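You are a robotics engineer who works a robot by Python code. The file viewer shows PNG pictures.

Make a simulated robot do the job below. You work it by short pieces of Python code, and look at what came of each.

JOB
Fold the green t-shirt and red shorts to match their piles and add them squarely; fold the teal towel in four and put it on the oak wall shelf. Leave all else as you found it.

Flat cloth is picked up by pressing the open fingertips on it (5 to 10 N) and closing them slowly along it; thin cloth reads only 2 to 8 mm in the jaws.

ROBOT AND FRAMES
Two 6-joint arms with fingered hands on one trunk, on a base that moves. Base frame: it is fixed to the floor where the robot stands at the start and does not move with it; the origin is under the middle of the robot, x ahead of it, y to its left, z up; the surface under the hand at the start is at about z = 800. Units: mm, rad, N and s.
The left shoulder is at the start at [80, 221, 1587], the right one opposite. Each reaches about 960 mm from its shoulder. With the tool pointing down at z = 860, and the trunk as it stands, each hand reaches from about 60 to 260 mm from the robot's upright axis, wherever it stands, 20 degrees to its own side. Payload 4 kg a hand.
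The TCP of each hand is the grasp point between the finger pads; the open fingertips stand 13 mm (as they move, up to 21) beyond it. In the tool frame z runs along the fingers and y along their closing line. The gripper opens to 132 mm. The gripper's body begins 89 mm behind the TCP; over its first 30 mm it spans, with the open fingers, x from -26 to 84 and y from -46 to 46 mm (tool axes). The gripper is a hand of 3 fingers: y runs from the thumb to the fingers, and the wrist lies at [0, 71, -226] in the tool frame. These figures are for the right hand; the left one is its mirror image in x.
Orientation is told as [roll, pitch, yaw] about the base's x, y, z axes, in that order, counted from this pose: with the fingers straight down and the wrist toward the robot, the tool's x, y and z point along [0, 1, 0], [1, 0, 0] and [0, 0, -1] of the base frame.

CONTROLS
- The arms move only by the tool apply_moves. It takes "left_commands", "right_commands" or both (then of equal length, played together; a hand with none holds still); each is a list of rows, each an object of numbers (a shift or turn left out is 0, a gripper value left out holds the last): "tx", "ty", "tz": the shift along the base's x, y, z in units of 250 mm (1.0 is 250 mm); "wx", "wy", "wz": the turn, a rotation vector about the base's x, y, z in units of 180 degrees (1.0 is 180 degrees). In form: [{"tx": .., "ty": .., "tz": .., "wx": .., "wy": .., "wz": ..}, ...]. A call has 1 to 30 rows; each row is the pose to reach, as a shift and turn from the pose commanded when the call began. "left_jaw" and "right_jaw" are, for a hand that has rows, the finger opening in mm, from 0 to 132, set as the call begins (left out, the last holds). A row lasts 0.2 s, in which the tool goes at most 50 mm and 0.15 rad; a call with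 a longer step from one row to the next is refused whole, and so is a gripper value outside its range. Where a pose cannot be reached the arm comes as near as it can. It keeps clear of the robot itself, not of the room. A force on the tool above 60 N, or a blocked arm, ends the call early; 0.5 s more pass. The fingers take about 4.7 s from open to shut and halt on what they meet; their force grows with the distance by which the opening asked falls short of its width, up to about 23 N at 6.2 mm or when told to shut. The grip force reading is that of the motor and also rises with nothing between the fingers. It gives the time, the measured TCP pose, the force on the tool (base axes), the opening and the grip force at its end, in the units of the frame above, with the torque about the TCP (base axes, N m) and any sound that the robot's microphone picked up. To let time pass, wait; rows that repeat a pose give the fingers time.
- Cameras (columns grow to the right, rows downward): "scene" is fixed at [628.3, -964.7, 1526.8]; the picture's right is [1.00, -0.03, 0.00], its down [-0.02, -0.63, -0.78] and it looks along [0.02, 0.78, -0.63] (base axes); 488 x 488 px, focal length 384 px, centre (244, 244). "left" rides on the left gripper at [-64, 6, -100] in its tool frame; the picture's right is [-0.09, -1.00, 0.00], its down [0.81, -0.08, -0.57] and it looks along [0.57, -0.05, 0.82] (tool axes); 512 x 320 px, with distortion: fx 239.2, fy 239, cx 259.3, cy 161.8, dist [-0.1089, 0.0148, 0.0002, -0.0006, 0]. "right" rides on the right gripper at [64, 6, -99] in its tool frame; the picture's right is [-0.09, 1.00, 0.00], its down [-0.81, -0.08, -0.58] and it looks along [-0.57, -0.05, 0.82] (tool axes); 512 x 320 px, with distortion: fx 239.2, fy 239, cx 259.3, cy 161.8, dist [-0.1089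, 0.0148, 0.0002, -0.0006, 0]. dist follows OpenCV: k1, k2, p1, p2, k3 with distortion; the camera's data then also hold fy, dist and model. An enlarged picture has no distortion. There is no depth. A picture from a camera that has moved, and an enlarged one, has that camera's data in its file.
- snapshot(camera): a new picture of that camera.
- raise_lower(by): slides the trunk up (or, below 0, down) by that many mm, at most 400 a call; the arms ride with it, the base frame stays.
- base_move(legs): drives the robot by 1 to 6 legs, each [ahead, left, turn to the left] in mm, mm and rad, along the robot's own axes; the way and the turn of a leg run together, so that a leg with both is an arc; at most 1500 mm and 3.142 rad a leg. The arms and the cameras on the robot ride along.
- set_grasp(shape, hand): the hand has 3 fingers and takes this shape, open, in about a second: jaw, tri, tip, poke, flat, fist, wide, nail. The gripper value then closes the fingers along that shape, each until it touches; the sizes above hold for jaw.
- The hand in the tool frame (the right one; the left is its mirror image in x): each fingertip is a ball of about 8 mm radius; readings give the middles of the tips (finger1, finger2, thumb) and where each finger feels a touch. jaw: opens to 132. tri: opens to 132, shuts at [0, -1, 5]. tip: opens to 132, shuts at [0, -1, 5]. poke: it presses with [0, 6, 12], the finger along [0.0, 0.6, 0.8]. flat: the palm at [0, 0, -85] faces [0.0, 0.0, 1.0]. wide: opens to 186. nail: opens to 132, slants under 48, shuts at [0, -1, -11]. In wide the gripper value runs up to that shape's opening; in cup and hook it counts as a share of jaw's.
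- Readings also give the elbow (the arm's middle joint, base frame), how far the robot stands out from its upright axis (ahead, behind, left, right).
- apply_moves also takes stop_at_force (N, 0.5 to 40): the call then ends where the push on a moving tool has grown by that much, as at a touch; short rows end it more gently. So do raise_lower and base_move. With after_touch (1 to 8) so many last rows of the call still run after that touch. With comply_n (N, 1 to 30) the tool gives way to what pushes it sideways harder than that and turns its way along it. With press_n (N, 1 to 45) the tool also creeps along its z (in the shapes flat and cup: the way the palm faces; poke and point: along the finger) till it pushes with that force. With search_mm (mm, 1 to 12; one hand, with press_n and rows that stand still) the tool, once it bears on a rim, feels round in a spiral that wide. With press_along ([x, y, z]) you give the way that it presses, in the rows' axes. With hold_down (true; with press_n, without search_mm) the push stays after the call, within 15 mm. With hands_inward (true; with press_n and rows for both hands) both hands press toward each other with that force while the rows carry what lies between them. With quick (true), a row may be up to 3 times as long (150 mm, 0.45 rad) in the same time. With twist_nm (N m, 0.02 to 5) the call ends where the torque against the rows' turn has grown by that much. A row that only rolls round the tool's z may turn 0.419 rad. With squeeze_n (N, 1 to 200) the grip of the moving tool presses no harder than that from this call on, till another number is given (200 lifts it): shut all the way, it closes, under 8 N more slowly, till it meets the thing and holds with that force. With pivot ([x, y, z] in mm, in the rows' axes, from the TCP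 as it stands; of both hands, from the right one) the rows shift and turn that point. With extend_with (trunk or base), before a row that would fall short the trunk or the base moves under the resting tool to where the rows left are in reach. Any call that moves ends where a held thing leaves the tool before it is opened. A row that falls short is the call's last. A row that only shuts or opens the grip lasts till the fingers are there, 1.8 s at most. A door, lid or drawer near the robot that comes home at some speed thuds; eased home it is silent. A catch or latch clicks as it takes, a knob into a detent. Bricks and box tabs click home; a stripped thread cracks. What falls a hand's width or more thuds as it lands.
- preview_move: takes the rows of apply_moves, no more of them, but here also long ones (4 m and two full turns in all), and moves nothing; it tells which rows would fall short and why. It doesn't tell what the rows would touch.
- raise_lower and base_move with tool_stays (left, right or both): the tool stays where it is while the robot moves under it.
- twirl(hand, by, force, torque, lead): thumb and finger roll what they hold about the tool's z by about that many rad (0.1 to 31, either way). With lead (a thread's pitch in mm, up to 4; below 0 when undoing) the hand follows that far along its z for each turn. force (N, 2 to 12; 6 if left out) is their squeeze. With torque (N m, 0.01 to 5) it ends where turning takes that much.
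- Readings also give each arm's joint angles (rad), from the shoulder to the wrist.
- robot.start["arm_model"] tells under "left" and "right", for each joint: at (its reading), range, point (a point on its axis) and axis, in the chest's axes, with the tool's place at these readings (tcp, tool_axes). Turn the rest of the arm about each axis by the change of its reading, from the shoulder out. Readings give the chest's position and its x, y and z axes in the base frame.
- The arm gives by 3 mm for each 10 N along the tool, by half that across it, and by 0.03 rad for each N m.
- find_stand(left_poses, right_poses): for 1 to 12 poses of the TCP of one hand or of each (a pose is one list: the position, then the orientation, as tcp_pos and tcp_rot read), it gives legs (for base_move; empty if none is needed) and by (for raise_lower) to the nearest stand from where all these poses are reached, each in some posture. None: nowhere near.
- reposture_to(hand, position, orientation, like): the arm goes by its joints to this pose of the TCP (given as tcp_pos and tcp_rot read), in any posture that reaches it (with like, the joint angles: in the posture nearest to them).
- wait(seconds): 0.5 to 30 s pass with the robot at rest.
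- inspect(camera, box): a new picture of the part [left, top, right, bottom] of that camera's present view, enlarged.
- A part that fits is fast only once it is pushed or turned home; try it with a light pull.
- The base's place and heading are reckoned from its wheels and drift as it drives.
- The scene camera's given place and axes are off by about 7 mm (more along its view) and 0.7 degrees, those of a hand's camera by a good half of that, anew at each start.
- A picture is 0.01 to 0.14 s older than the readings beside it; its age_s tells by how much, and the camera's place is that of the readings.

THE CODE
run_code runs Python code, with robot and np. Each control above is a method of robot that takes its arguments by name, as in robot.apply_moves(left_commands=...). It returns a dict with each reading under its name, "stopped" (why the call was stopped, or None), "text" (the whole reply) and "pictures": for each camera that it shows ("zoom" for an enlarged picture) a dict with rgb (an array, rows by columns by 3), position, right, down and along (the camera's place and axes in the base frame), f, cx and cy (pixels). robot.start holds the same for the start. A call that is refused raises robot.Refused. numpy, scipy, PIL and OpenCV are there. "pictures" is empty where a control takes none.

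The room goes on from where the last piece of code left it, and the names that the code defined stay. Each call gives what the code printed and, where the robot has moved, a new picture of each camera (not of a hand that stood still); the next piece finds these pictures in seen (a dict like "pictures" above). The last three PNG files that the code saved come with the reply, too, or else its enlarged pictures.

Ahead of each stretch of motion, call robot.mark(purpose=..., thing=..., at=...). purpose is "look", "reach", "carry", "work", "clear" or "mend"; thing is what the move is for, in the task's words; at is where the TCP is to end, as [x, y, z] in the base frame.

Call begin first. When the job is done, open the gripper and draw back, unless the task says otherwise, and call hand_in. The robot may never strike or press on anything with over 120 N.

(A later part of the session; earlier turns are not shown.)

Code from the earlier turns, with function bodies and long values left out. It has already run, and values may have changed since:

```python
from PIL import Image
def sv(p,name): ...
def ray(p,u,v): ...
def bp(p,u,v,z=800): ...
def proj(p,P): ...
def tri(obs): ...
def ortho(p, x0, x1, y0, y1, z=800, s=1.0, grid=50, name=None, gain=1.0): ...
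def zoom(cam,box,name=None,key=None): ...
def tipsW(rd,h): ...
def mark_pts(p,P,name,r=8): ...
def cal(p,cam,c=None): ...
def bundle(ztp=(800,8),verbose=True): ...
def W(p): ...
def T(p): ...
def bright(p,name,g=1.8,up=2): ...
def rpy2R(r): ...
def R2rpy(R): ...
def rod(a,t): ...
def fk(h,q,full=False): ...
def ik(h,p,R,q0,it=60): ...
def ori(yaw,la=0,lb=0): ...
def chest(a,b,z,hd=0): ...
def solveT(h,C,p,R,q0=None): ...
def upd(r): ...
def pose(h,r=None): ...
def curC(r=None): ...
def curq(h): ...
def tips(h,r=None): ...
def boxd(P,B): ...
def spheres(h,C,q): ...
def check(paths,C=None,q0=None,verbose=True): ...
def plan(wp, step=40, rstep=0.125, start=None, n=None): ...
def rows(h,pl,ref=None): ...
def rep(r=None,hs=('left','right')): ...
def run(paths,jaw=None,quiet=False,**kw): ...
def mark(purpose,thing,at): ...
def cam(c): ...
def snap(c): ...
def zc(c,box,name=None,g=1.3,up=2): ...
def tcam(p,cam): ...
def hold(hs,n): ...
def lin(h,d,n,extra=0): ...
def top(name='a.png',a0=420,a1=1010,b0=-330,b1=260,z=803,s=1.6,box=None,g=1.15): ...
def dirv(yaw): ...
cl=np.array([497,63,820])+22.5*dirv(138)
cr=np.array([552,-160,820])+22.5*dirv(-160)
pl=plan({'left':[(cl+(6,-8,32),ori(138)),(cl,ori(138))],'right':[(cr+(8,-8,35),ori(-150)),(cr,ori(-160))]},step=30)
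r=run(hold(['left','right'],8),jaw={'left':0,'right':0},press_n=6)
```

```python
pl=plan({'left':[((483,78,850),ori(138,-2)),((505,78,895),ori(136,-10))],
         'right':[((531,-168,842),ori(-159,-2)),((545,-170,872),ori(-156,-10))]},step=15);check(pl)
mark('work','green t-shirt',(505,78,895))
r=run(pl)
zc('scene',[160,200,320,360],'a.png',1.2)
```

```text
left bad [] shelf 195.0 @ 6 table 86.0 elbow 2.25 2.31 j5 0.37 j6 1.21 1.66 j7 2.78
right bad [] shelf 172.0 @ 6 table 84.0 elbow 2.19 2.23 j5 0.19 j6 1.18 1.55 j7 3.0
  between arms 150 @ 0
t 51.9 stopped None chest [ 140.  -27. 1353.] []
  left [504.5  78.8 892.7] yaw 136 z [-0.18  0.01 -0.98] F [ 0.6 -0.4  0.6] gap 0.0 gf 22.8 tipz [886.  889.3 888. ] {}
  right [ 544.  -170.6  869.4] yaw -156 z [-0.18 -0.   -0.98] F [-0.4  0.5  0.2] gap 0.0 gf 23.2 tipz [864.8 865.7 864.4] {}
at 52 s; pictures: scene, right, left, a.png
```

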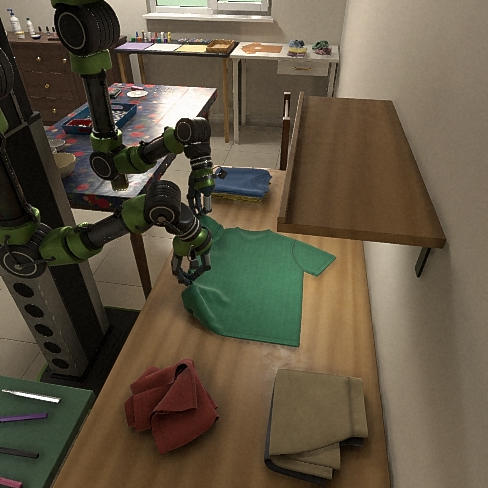

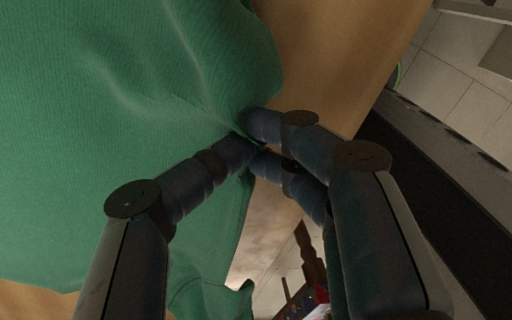

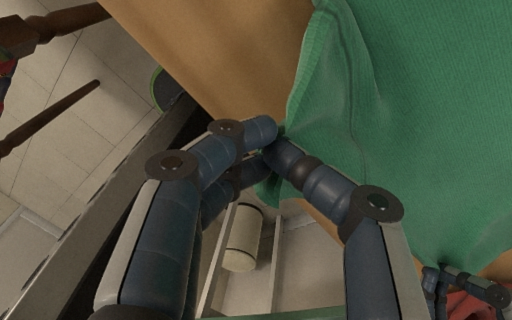

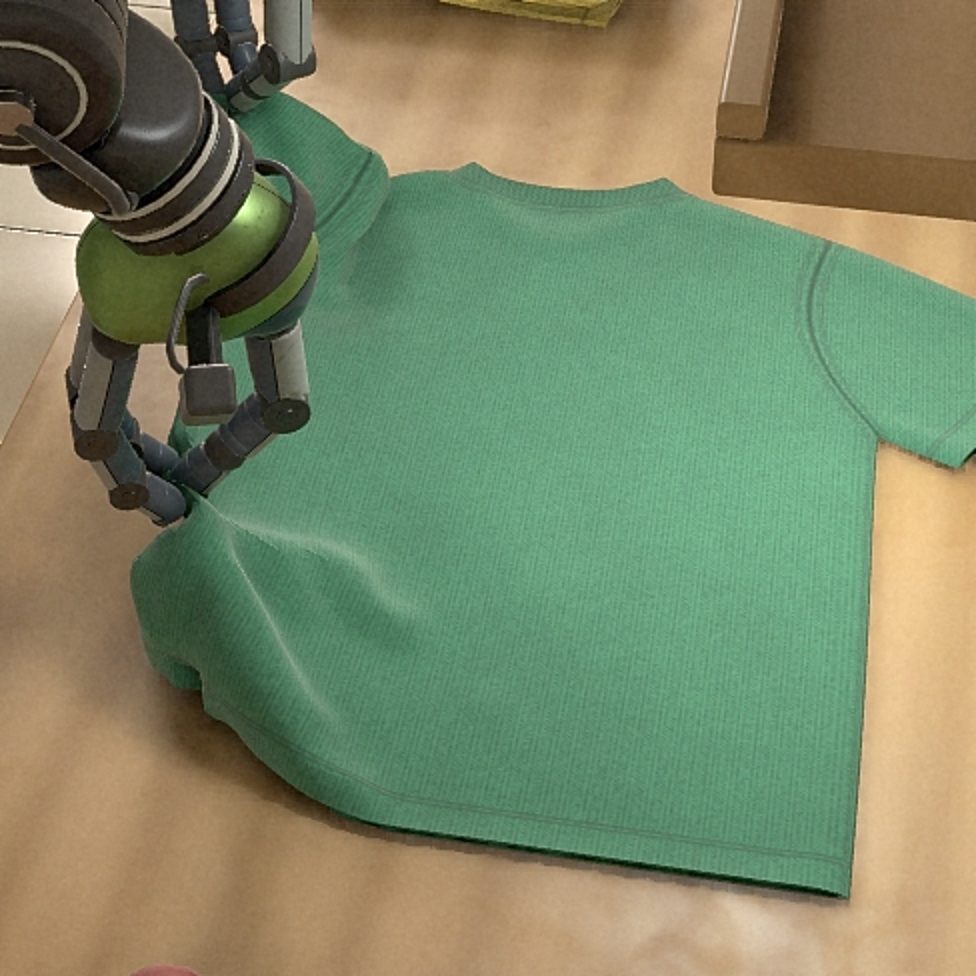

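```python
pl=plan({'left':[((565,78,915),ori(136,-25)),((640,77,885),ori(136,-42))],
         'right':[((578,-171,875),ori(-154,-25)),((615,-172,852),ori(-154,-42))]},step=18);check(pl)
r=robot.preview_move(left_commands=rows('left',pl['left']),right_commands=rows('right',pl['right']));print(r['text'])
```

```text
left bad [] shelf -14.0 @ 8 table 101.0 elbow 1.36 2.25 j5 0.51 j6 1.71 1.95 j7 2.87
right bad [] shelf 24.0 @ 8 table 85.0 elbow 1.48 2.16 j5 0.31 j6 1.6 1.87 j7 2.97
  between arms 152 @ 6
every row is in reach
left fingertips at the last pose, as now bent (base frame): [[646.0, -32.0, 876.0], [631.0, -47.0, 888.0], [644.0, -47.0, 879.0]]
right fingertips at the last pose, as now bent (base frame): [[569.0, -294.0, 847.0], [566.0, -271.0, 853.0], [578.0, -279.0, 844.0]]
at 53 s; pictures: scene
```

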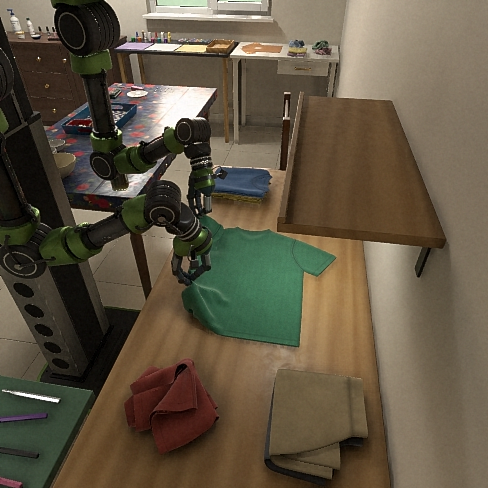

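```python
pl=plan({'left':[((565,78,905),ori(138,-22)),((635,77,868),ori(139,-36))],
         'right':[((578,-171,872),ori(-154,-25)),((612,-172,850),ori(-153,-42))]},step=18);check(pl)
mark('work','green t-shirt',(635,77,868))
r=run(pl)
p=top(a0=400,b0=-350,b1=240);zc('scene',[180,200,340,360],'b.png',1.2)
```

```text
left bad [] shelf 4.0 @ 8 table 101.0 elbow 1.48 2.25 j5 0.46 j6 1.7 1.87 j7 2.86
right bad [] shelf 27.0 @ 8 table 83.0 elbow 1.49 2.16 j5 0.32 j6 1.59 1.87 j7 2.96
  between arms 151 @ 9
t 55.5 stopped None chest [ 142.  -27. 1353.] []
  left [635.1  76.8 868.2] yaw 133 z [-0.59 -0.   -0.81] F [ 0.9 -1.1  0.4] gap 0.0 gf 23.4 tipz [859.9 870.3 861.8] {}
  right [ 612.1 -171.6  849.9] yaw -145 z [-0.67  0.   -0.75] F [-0.1 -0.3  0.3] gap 0.0 gf 23.3 tipz [845.6 851.5 842.4] {}
at 57 s; pictures: scene, right, left, a.png, b.png
```

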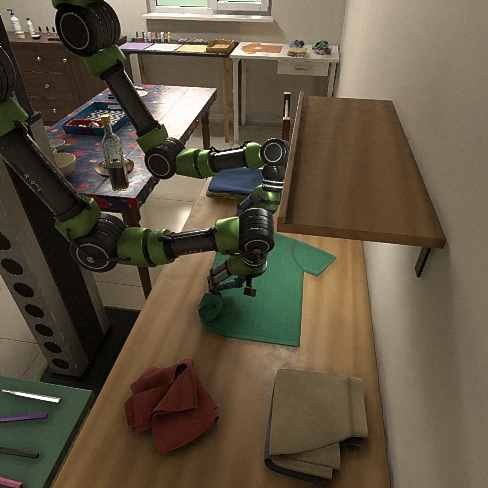

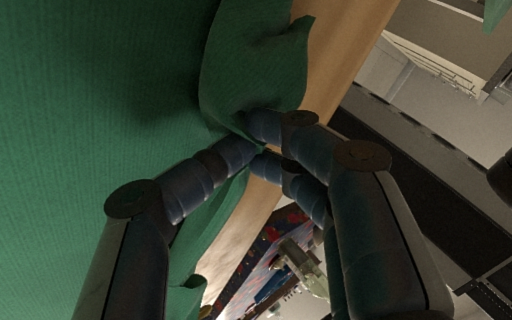

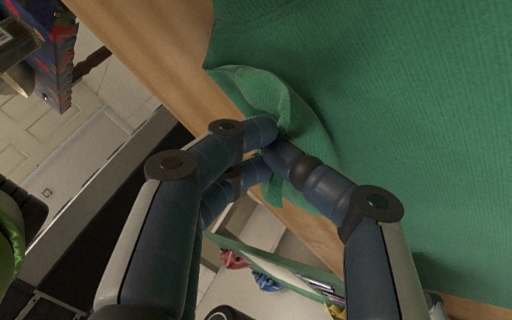

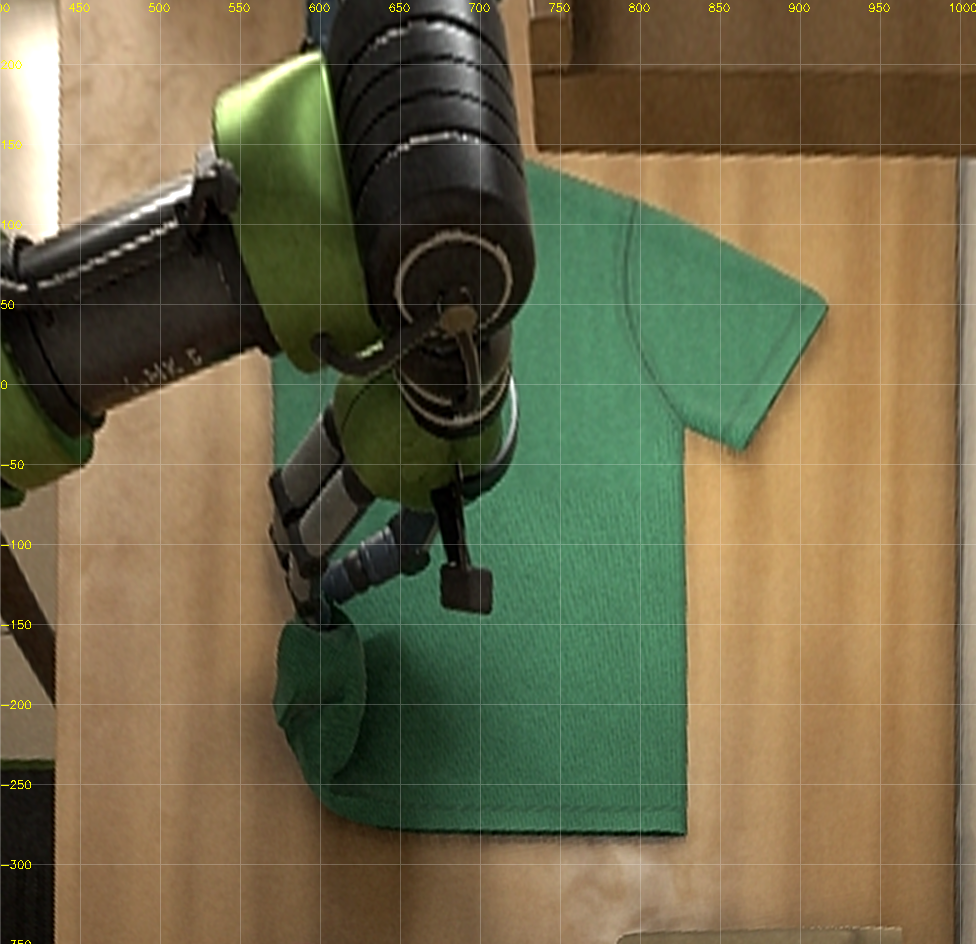

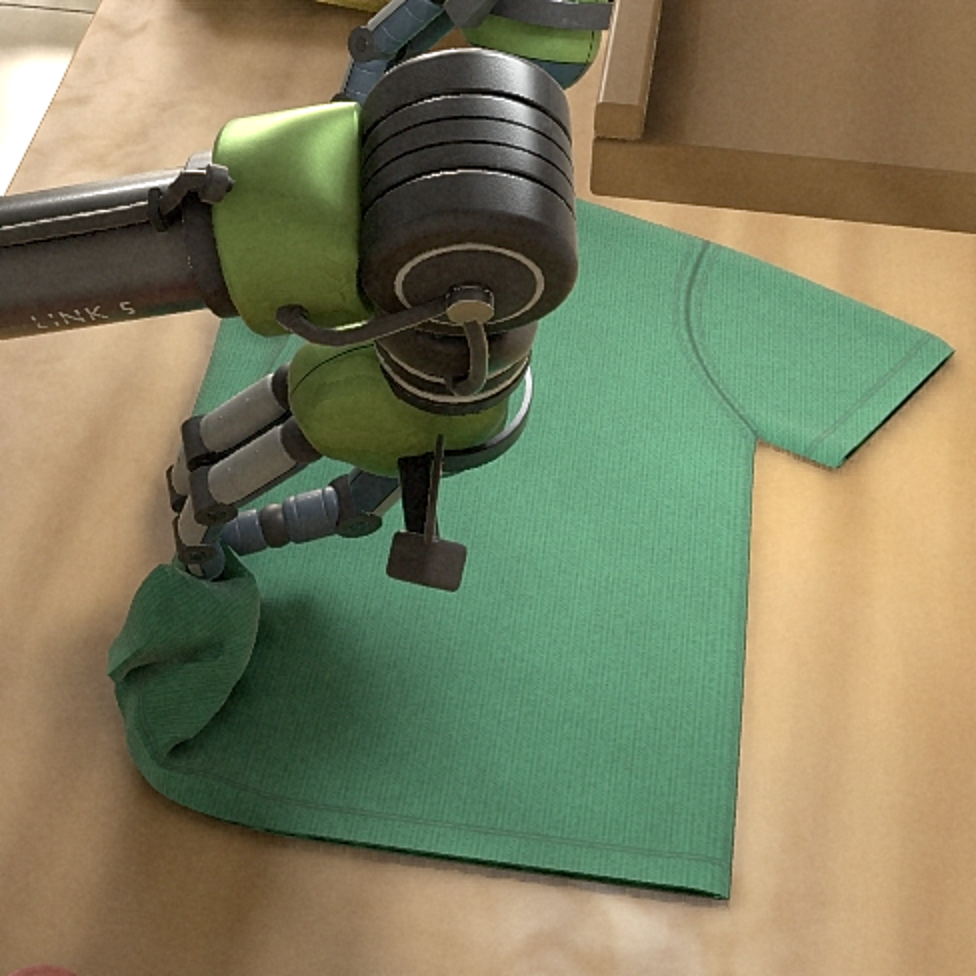

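```python
pl=plan({'left':[((662,76,834),ori(139,-36))],
         'right':[((626,-176,829),ori(-152,-38))]},step=12);check(pl)
mark('work','green t-shirt',(662,76,834))
r=run(pl)
zc('scene',[180,270,270,360],'b.png',1.3)
L4=cam('left');R4=cam('right')
a=ortho(L4,500,760,-100,200,z=808,s=2.2,grid=20,gain=1.7);b=ortho(R4,500,760,-300,0,z=808,s=2.2,grid=20,gain=1.7);Image.fromarray(np.hstack([a,b])).save('c.png')
p=top(a0=480,a1=930,b0=-320,b1=200)
```

```text
left bad [] shelf 8.0 @ 0 table 69.0 elbow 1.28 1.46 j5 0.46 j6 1.72 1.82 j7 2.83
right bad [] shelf 30.0 @ 0 table 67.0 elbow 1.46 1.49 j5 0.32 j6 1.78 1.86 j7 2.94
  between arms 151 @ 0
t 58.2 stopped None chest [ 142.  -27. 1353.] []
  left [662.4  75.8 833.5] yaw 133 z [-0.59 -0.   -0.81] F [ 0.5 -2.2  0.4] gap 0.0 gf 23.2 tipz [825.2 835.6 827.1] {}
  right [ 627.  -176.3  828.8] yaw -146 z [-0.62 -0.   -0.78] F [-0.5  0.2  0.7] gap 0.0 gf 22.8 tipz [824.3 829.8 821.5] {}
at 59 s; pictures: scene, right, left, b.png, c.png, a.png
```

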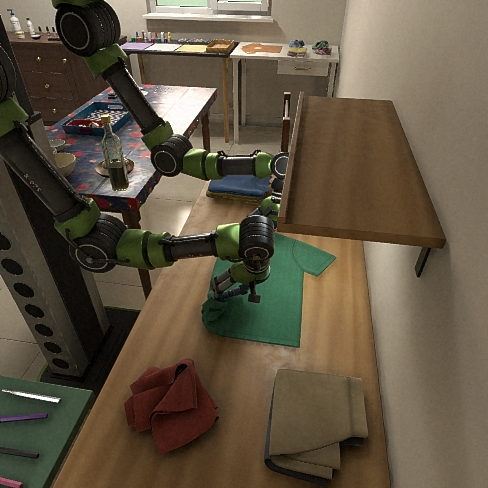

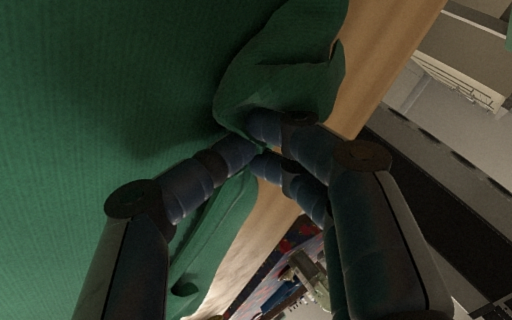

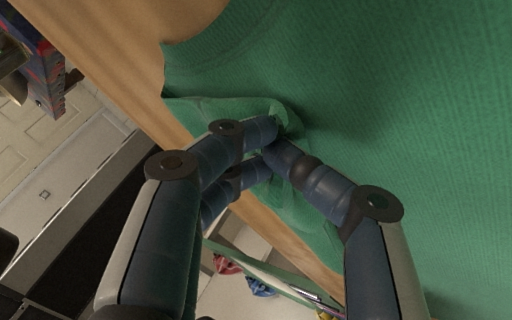

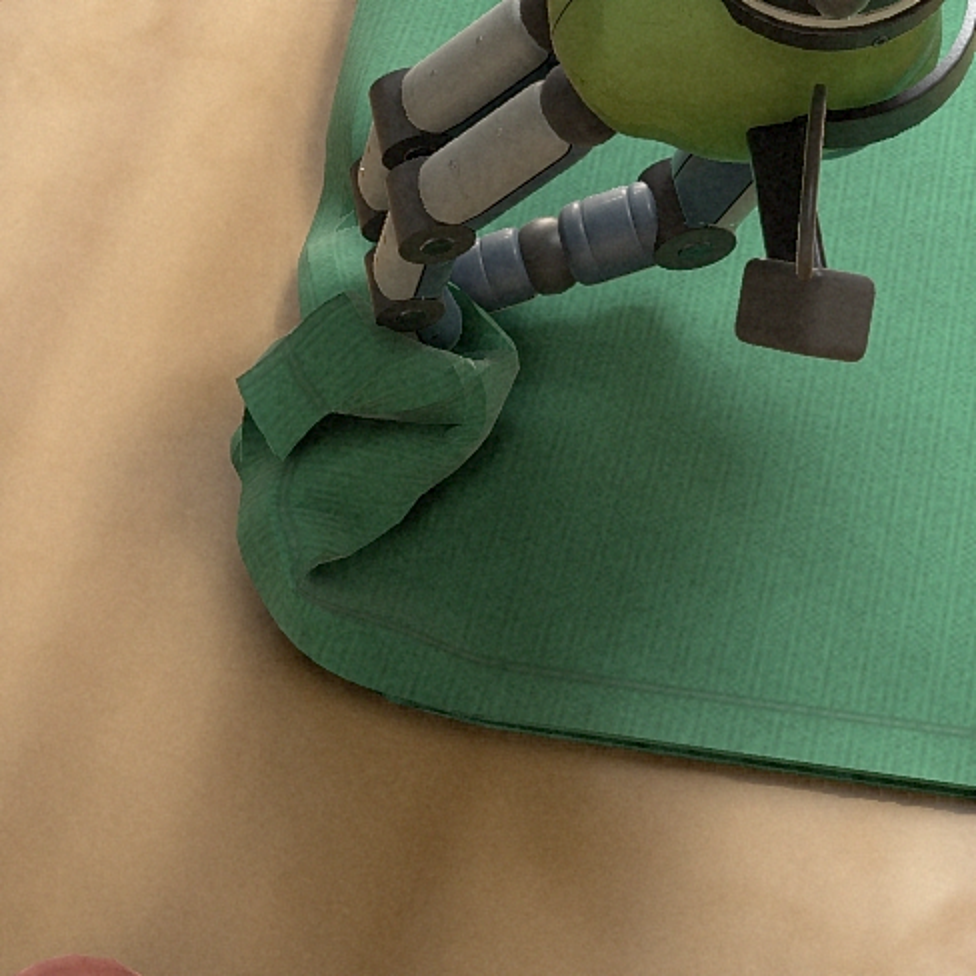

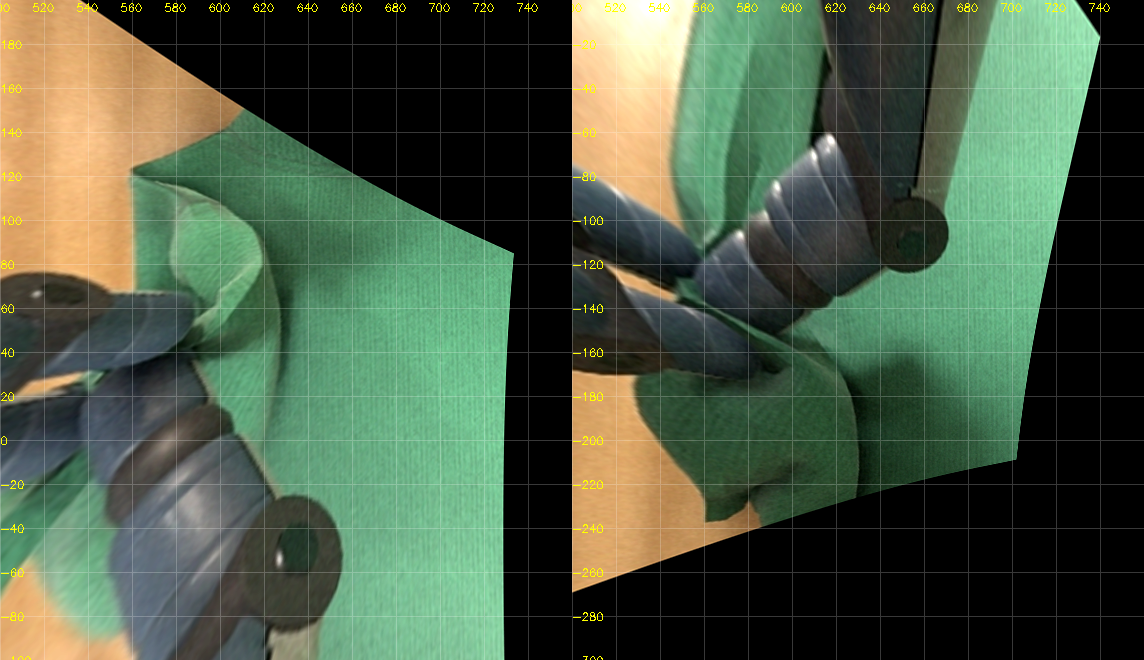

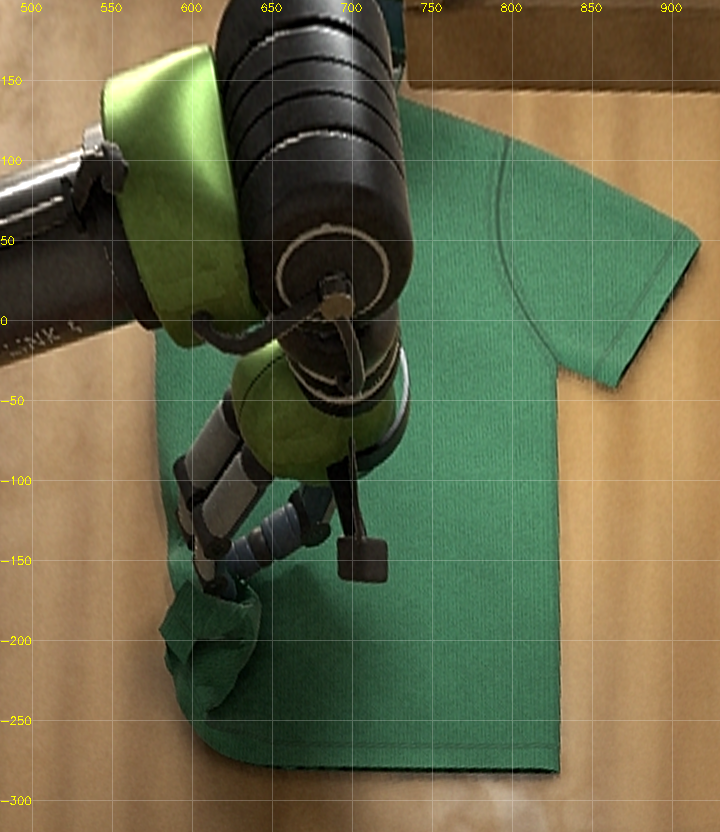

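```python
mark('clear','green t-shirt',(690,85,890))
r=run({'left':lin('left',(1,0,3),4),'right':lin('right',(1,0,3),4)},jaw={'left':18,'right':18})
pl=plan({'left':[((682,78,858),ori(139,-24)),((680,90,900),ori(125,8)),((680,120,915),ori(105,25))],
         'right':[((645,-174,852),ori(-152,-30)),((650,-200,895),ori(-145,-5)),((640,-270,905),ori(-135,10))]},step=25);check(pl)
r=run(pl,jaw={'left':28,'right':36})
p=top(a0=480,a1=930,b0=-320,b1=200);zc('scene',[180,200,340,360],'b.png',1.2)
```

```text
t 60.8 stopped None chest [ 142.  -27. 1353.] []
  left [663.3  75.3 836.3] yaw 133 z [-0.59  0.01 -0.81] F [-0.1 -1.2 -0.8] gap 18.4 gf 0.0 tipz [835.6 844.5 825.2] {}
  right [ 627.6 -176.2  831.4] yaw -146 z [-0.62 -0.   -0.78] F [-0.4 -0.3  0.5] gap 13.6 gf 1.1 tipz [831.7 838.3 821.4] {}
left bad [] shelf 2.0 @ 1 table 86.0 elbow 1.35 2.09 j5 0.66 j6 1.44 1.7 j7 2.77
right bad [] shelf 20.0 @ 1 table 80.0 elbow 1.5 2.14 j5 0.61 j6 1.51 1.77 j7 2.9
  between arms 153 @ 0
t 63.7 stopped None chest [ 141.  -28. 1353.] []
  left [680.1 120.5 915.3] yaw 104 z [ 0.42 -0.01 -0.91] F [-0.5  0.7  0.3] gap 27.8 gf 0.1 tipz [912.7 904.  913.7] {}
  right [ 639.8 -269.7  905.7] yaw -134 z [ 0.18  0.   -0.98] F [-0.2  0.1 -0.3] gap 36.4 gf 0.0 tipz [898.6 896.1 904.6] {}
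at 64 s; pictures: scene, right, left, a.png, b.png
```

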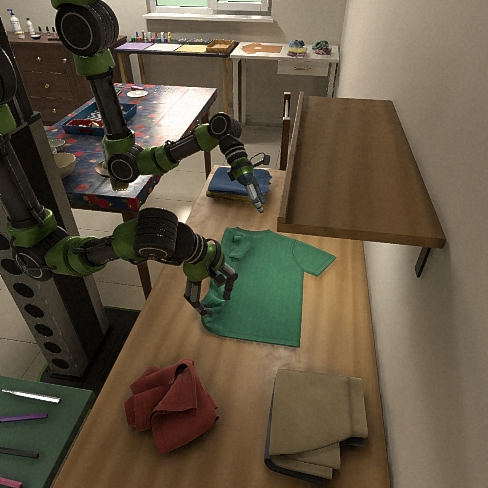

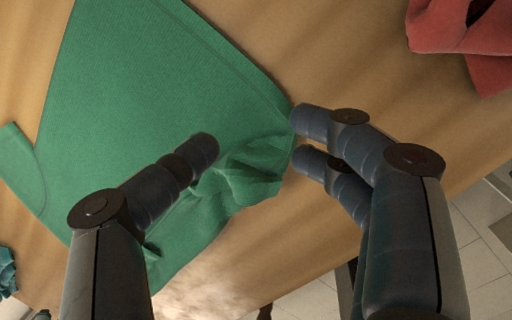

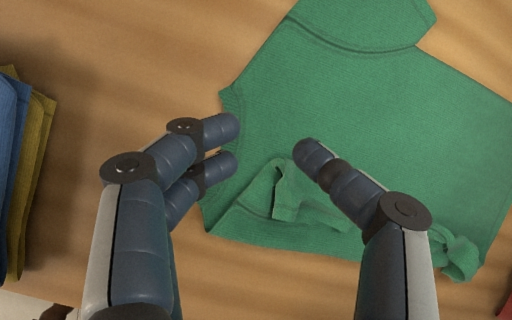

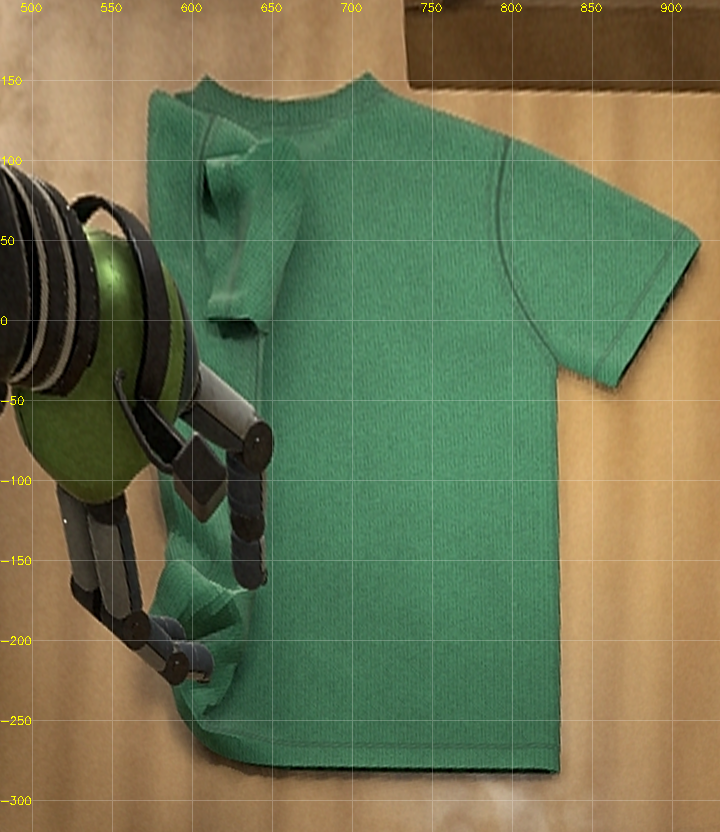

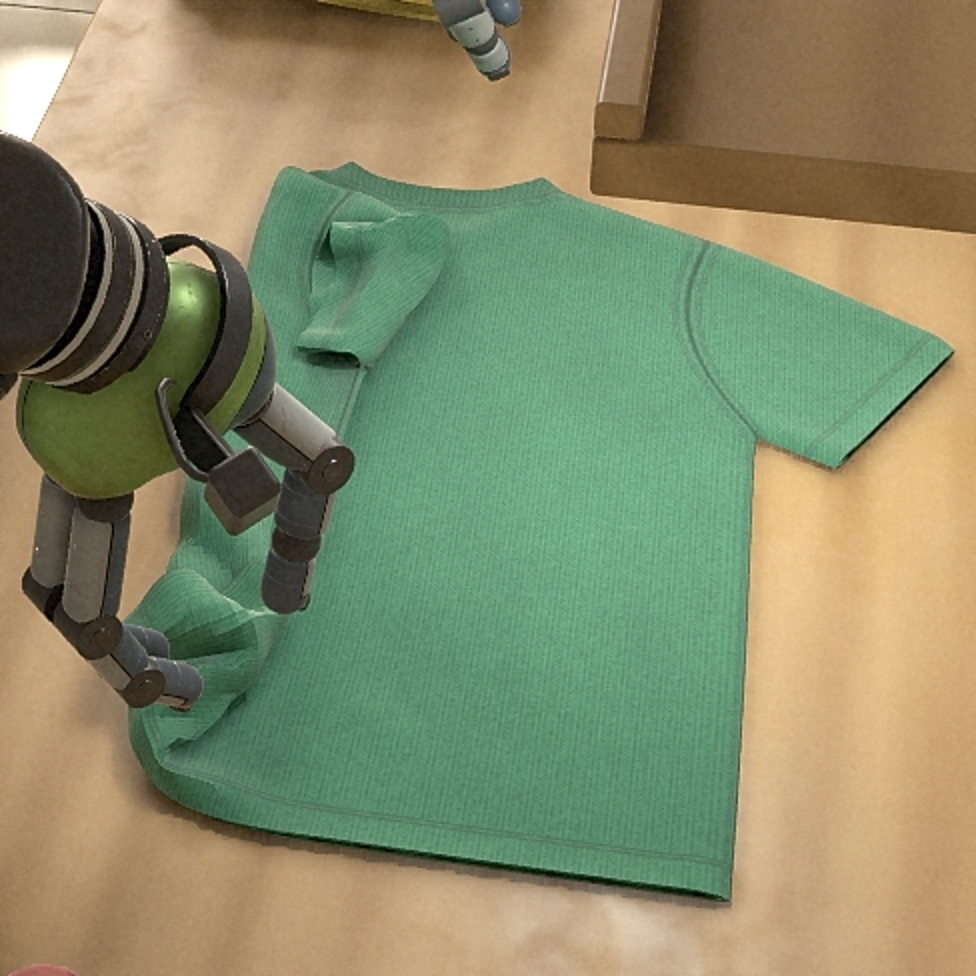

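```python
zr=zc('right',[190,115,320,220],'a.png',1.6);zl=zc('left',[410,205,505,295],'b.png',1.6);zs=zc('scene',[190,275,260,345],'c.png',1.4)
```

```text
at 64 s; pictures: a.png, b.png, c.png
```

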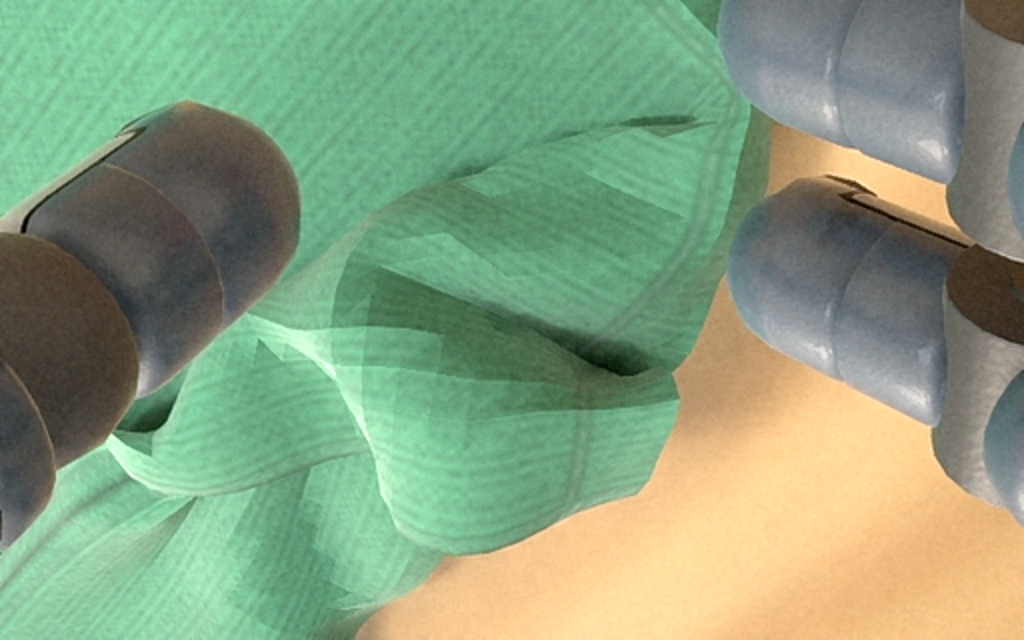

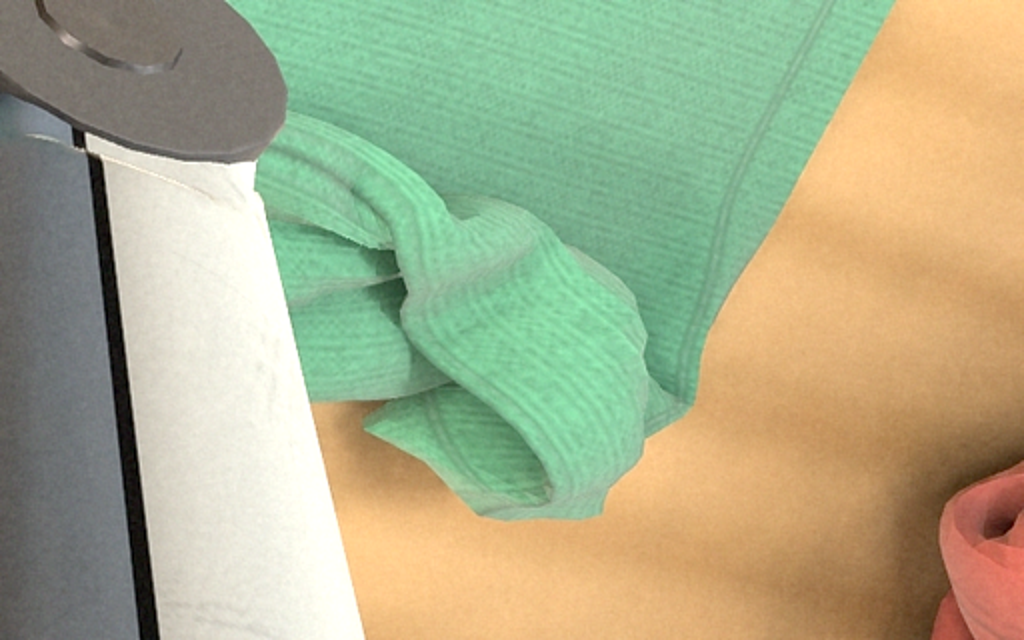

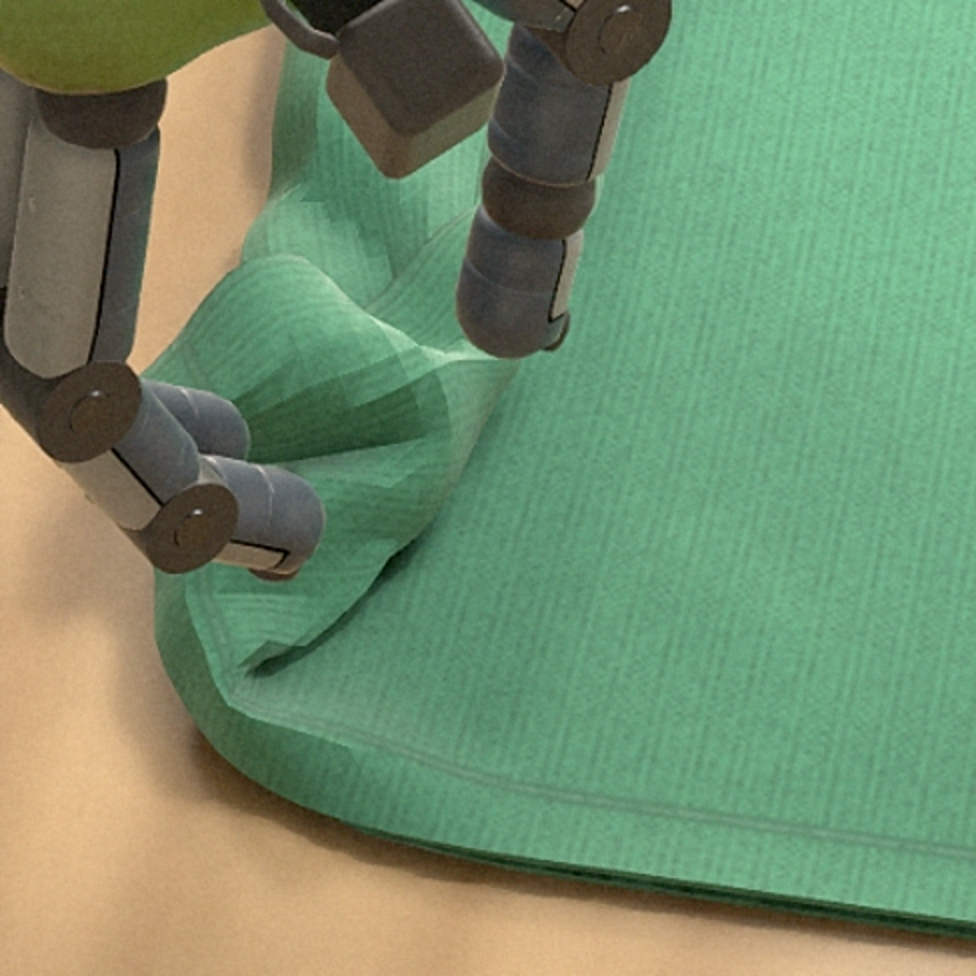

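```python
def t2(*obs): return tri([(p,u/2,v/2) for p,u,v in obs])
print('crease end',t2((zr,712,123),(zs,245,670)))
print('top seam',t2((zr,440,553),(zs,280,255)),t2((zr,440,553),(zl,520,440)),t2((zr,440,553),(zl,550,490)))
print('seam bend',t2((zr,335,375),(zs,410,343)),t2((zr,335,375),(zl,403,310)))
print('pinch',t2((zr,250,315),(zl,400,250)))
print('hem',t2((zr,637,493),(zl,602,515)),t2((zr,678,400),(zl,640,450)))
print('tip',[bp(zl,365/2,428/2,z).round(0) for z in (802,810,820)])
```

```text
crease end (array([ 611.5, -257.9,  815.6]), [0.4, 0.4])
top seam (array([ 603.3, -193.1,  849.5]), [0.8, 0.8]) (array([ 601.6, -185.1,  839. ]), [2.8, 2.8]) (array([ 599.4, -187.6,  843.8]), [1.0, 1.0])
seam bend (array([ 627.5, -193.3,  830.9]), [1.2, 1.2]) (array([ 620.4, -179.3,  813. ]), [4.9, 4.9])
pinch (array([ 634.8, -175.9,  809.9]), [7.7, 7.7])
hem (array([ 588.9, -215.9,  838.7]), [3.5, 3.5]) (array([ 597.6, -229.8,  833. ]), [7.4, 7.4])
tip [array([ 582., -203.,  802.]), array([ 586., -191.,  810.]), array([ 591., -175.,  820.])]
at 64 s; pictures: none, as the robot has not moved
```

```python
pl=plan({'left':[((640,10,880),ori(100,8,-12)),((620,-62,850),ori(98,0,-20)),((619,-66,826),ori(98,0,-20))],
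         'right':[((610,-230,890),ori(-145,12)),((590,-205,862),ori(-148,14)),((596,-204,835),ori(-148,14))]},step=28);check(pl)
r=robot.preview_move(left_commands=rows('left',pl['left']),right_commands=rows('right',pl['right']));print(r['text'])
if 'fall short' not in r['text']:
    mark('mend','green t-shirt',(596,-204,835))
    r=run(pl,jaw={'left':5,'right':36})
    zc('right',[170,50,350,220],'a.png',1.6);zs=zc('scene',[185,260,265,340],'b.png',1.4)
```

```text
left bad [] shelf 105.0 @ 4 table 81.0 elbow 1.69 2.07 j5 0.96 j6 1.34 1.49 j7 2.08
right bad [] shelf 141.0 @ 0 table 94.0 elbow 2.14 2.25 j5 0.6 j6 1.01 1.49 j7 2.52
  between arms 84 @ 9
every row is in reach
left fingertips at the last pose, as now bent (base frame): [[608.0, -160.0, 813.0], [584.0, -159.0, 814.0], [595.0, -201.0, 830.0]]
right fingertips at the last pose, as now bent (base frame): [[530.0, -331.0, 826.0], [522.0, -309.0, 823.0], [574.0, -301.0, 836.0]]
t 66.1 stopped None chest [ 141.  -28. 1353.] []
  left [619.  -66.1 825.8] yaw 98 z [-0.   -0.34 -0.94] F [ 1.2 -0.5  0.3] gap 5.8 gf 0.1 tipz [816.7 817.4 825.9] {}
  right [ 595.8 -204.8  834.5] yaw -147 z [ 0.24 -0.   -0.97] F [ 0.4 -0.   0.4] gap 36.4 gf 0.0 tipz [825.5 822.9 835.5] {}
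at 66 s; pictures: scene, right, left, a.png, b.png
```

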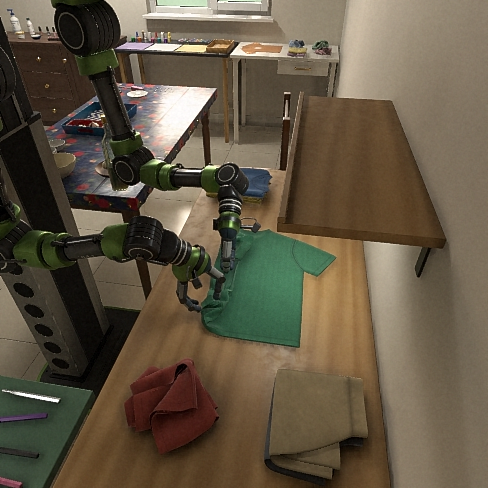

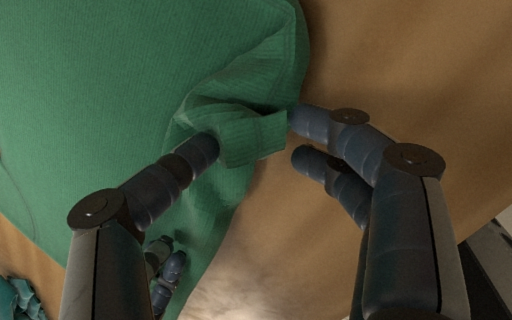

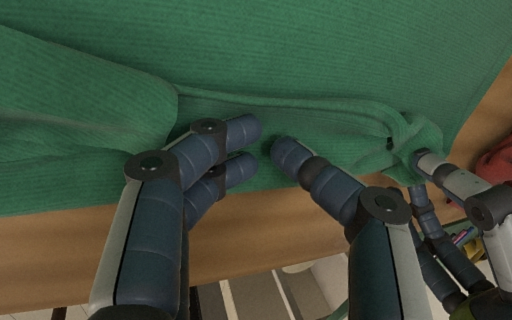

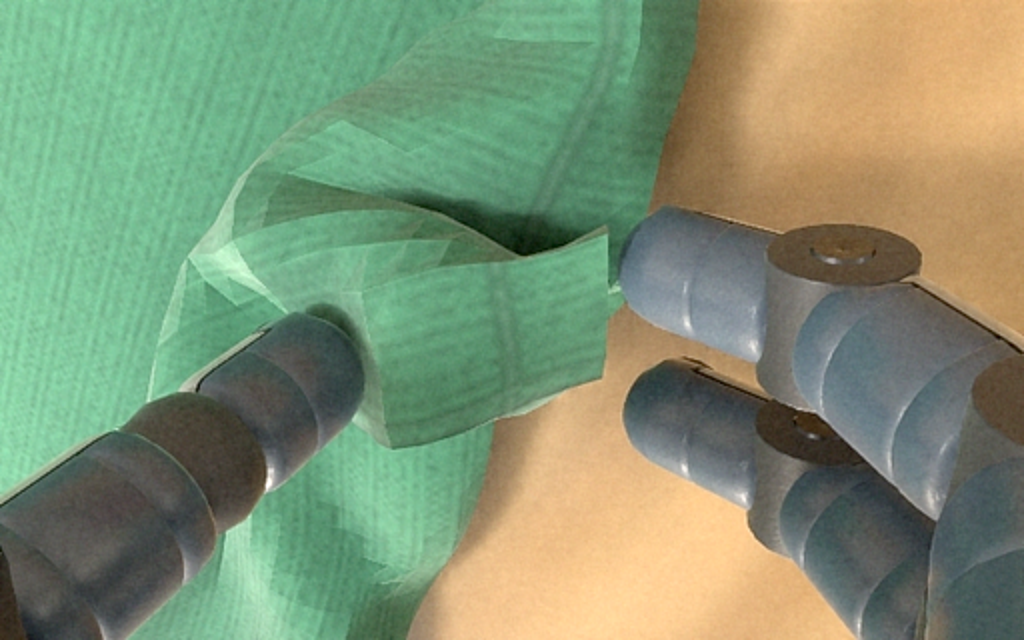

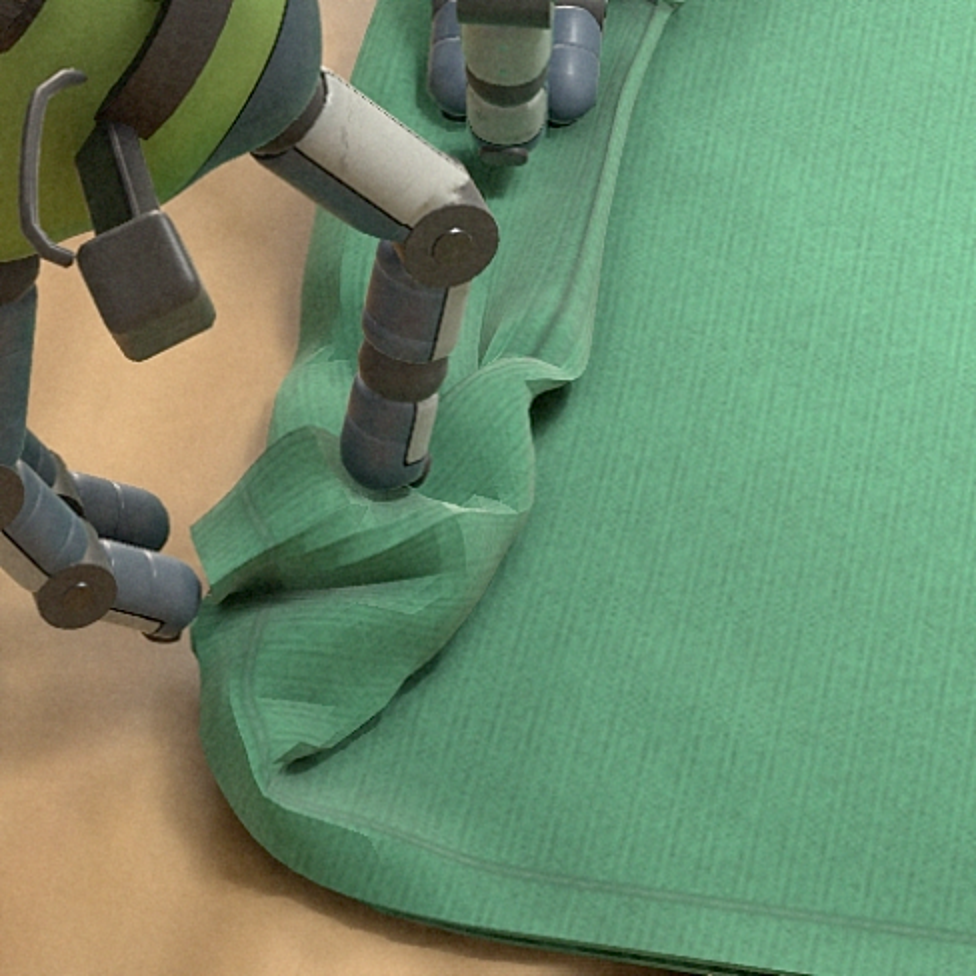

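```python
r=run(hold(['left'],5),press_n=4,press_along=[0,0,-1])
r=run({'right':lin('right',(2,0,-1),7)},jaw={'right':0});print(r['right_fingertips'])
zc('right',[170,50,350,220],'a.png',1.6);zs=zc('scene',[185,260,265,340],'b.png',1.4)
```

```text
t 67.4 stopped None chest [ 140.  -28. 1353.] []
  left [618.5 -65.6 820.9] yaw 98 z [-0.   -0.34 -0.94] F [ 0.2 -0.5  2.2] gap 5.6 gf 0.1 tipz [812.3 812.5 821. ] {}
t 71.0 stopped None chest [ 140.  -28. 1353.] []
  right [ 598.1 -204.3  833.2] yaw -147 z [ 0.24 -0.   -0.97] F [ 0.2 -0.4 -0.2] gap 0.0 gf 22.4 tipz [828.2 825.5 831.4] {}
[[11.7, 3.3, 6.0], [-11.3, 4.6, 5.5], [-0.1, -9.5, 3.8]]
at 71 s; pictures: scene, right, left, a.png, b.png
```

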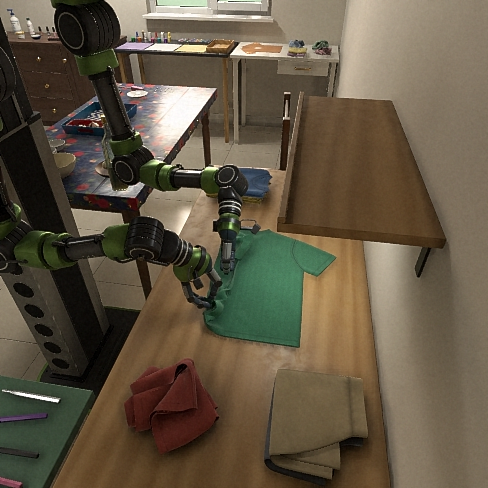

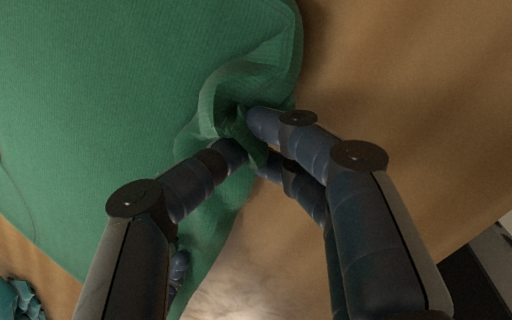

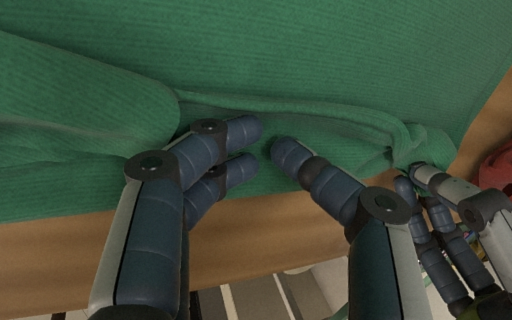

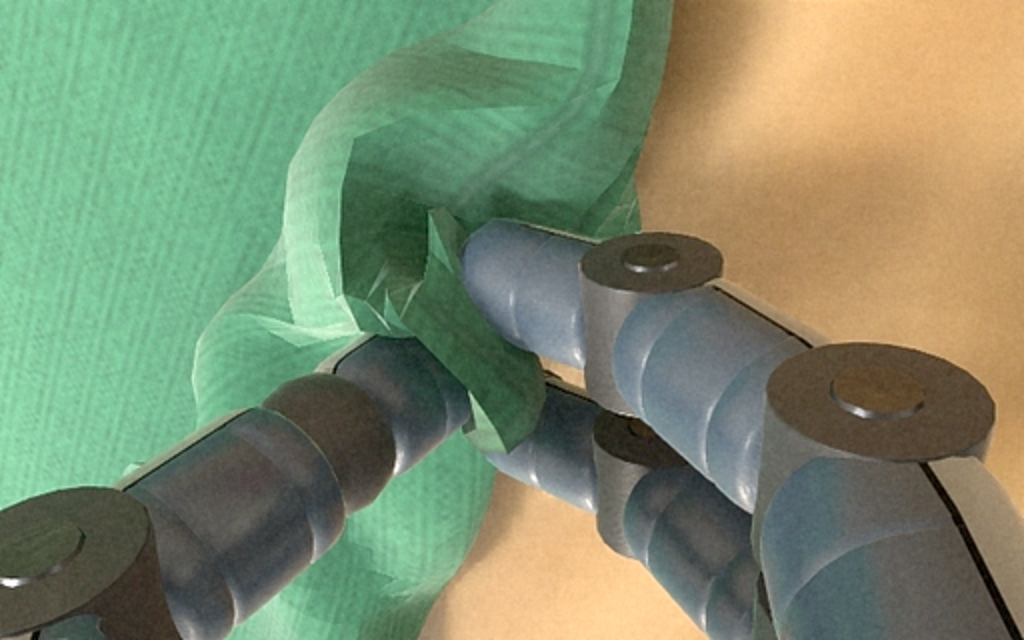

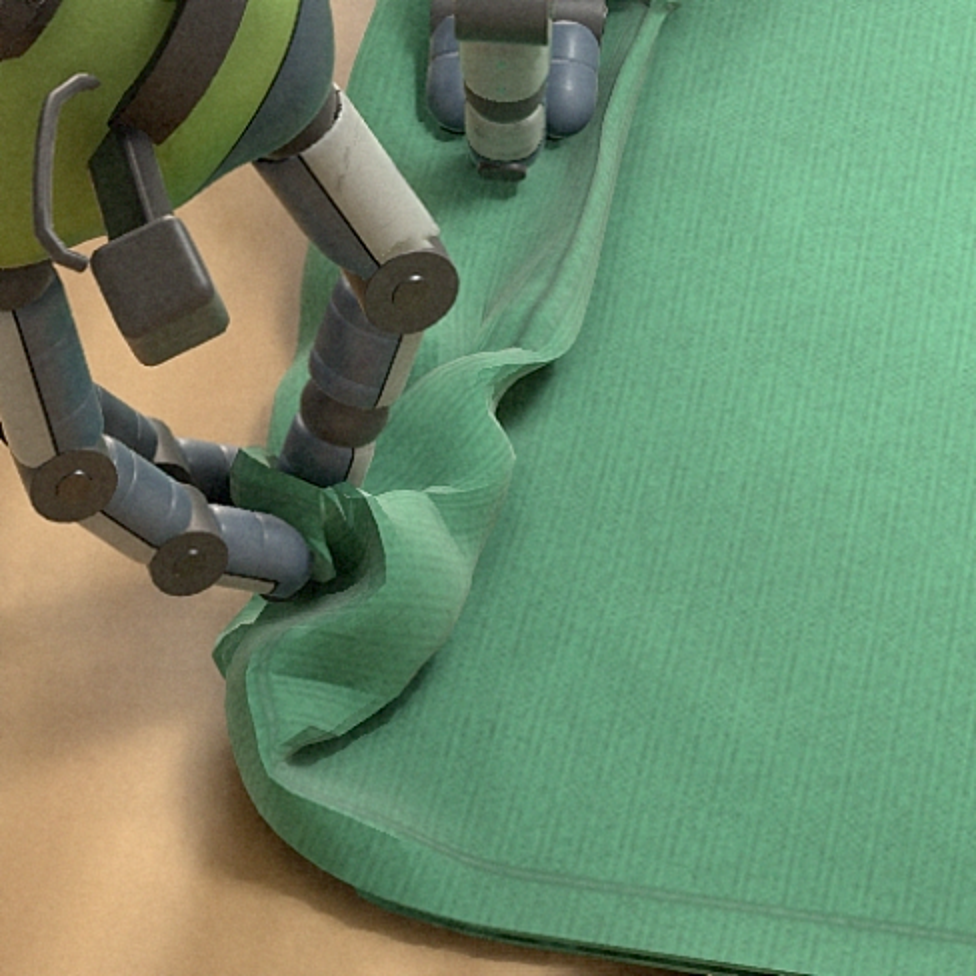

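```python
pL,RL=pose('left')
pl=plan({'left':[(pL+(0,0,-2.0),RL),(pL+(0,0,-2.0),RL)],'right':[((610,-226,862),ori(-150,0,12)),((636,-258,848),ori(-152,-18,28))]},step=12,rstep=0.1);check(pl)
r=robot.preview_move(left_commands=rows('left',pl['left']),right_commands=rows('right',pl['right']));print(r['text'])
if 'fall short' not in r['text']:
    mark('mend','green t-shirt',(636,-258,848))
    r=run(pl)
    zs=zc('scene',[185,260,275,350],'b.png',1.4)
```

```text
left bad [] shelf 135.0 @ 0 table 74.0 elbow 1.67 1.68 j5 0.96 j6 1.33 1.34 j7 2.0
right bad [] shelf 92.0 @ 8 table 73.0 elbow 1.63 2.14 j5 0.83 j6 1.1 1.65 j7 2.67
  between arms 90 @ 0
every row is in reach
left fingertips at the last pose, as now bent (base frame): [[608.0, -171.0, 810.0], [584.0, -170.0, 812.0], [595.0, -191.0, 819.0]]
right fingertips at the last pose, as now bent (base frame): [[576.0, -378.0, 837.0], [570.0, -360.0, 851.0], [586.0, -366.0, 845.0]]
t 73.4 stopped None chest [ 141.  -28. 1353.] []
  left [618.8 -66.3 820.1] yaw 98 z [ 0.   -0.34 -0.94] F [ 0.7 -2.3  4.5] gap 4.8 gf 0.0 tipz [811.5 812.7 820.2] {}
  right [ 635.3 -257.6  848.8] yaw -151 z [-0.3   0.47 -0.83] F [0.  1.9 0. ] gap 0.0 gf 22.5 tipz [837.5 850.7 845.4] {}
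at 74 s; pictures: scene, right, b.png
```

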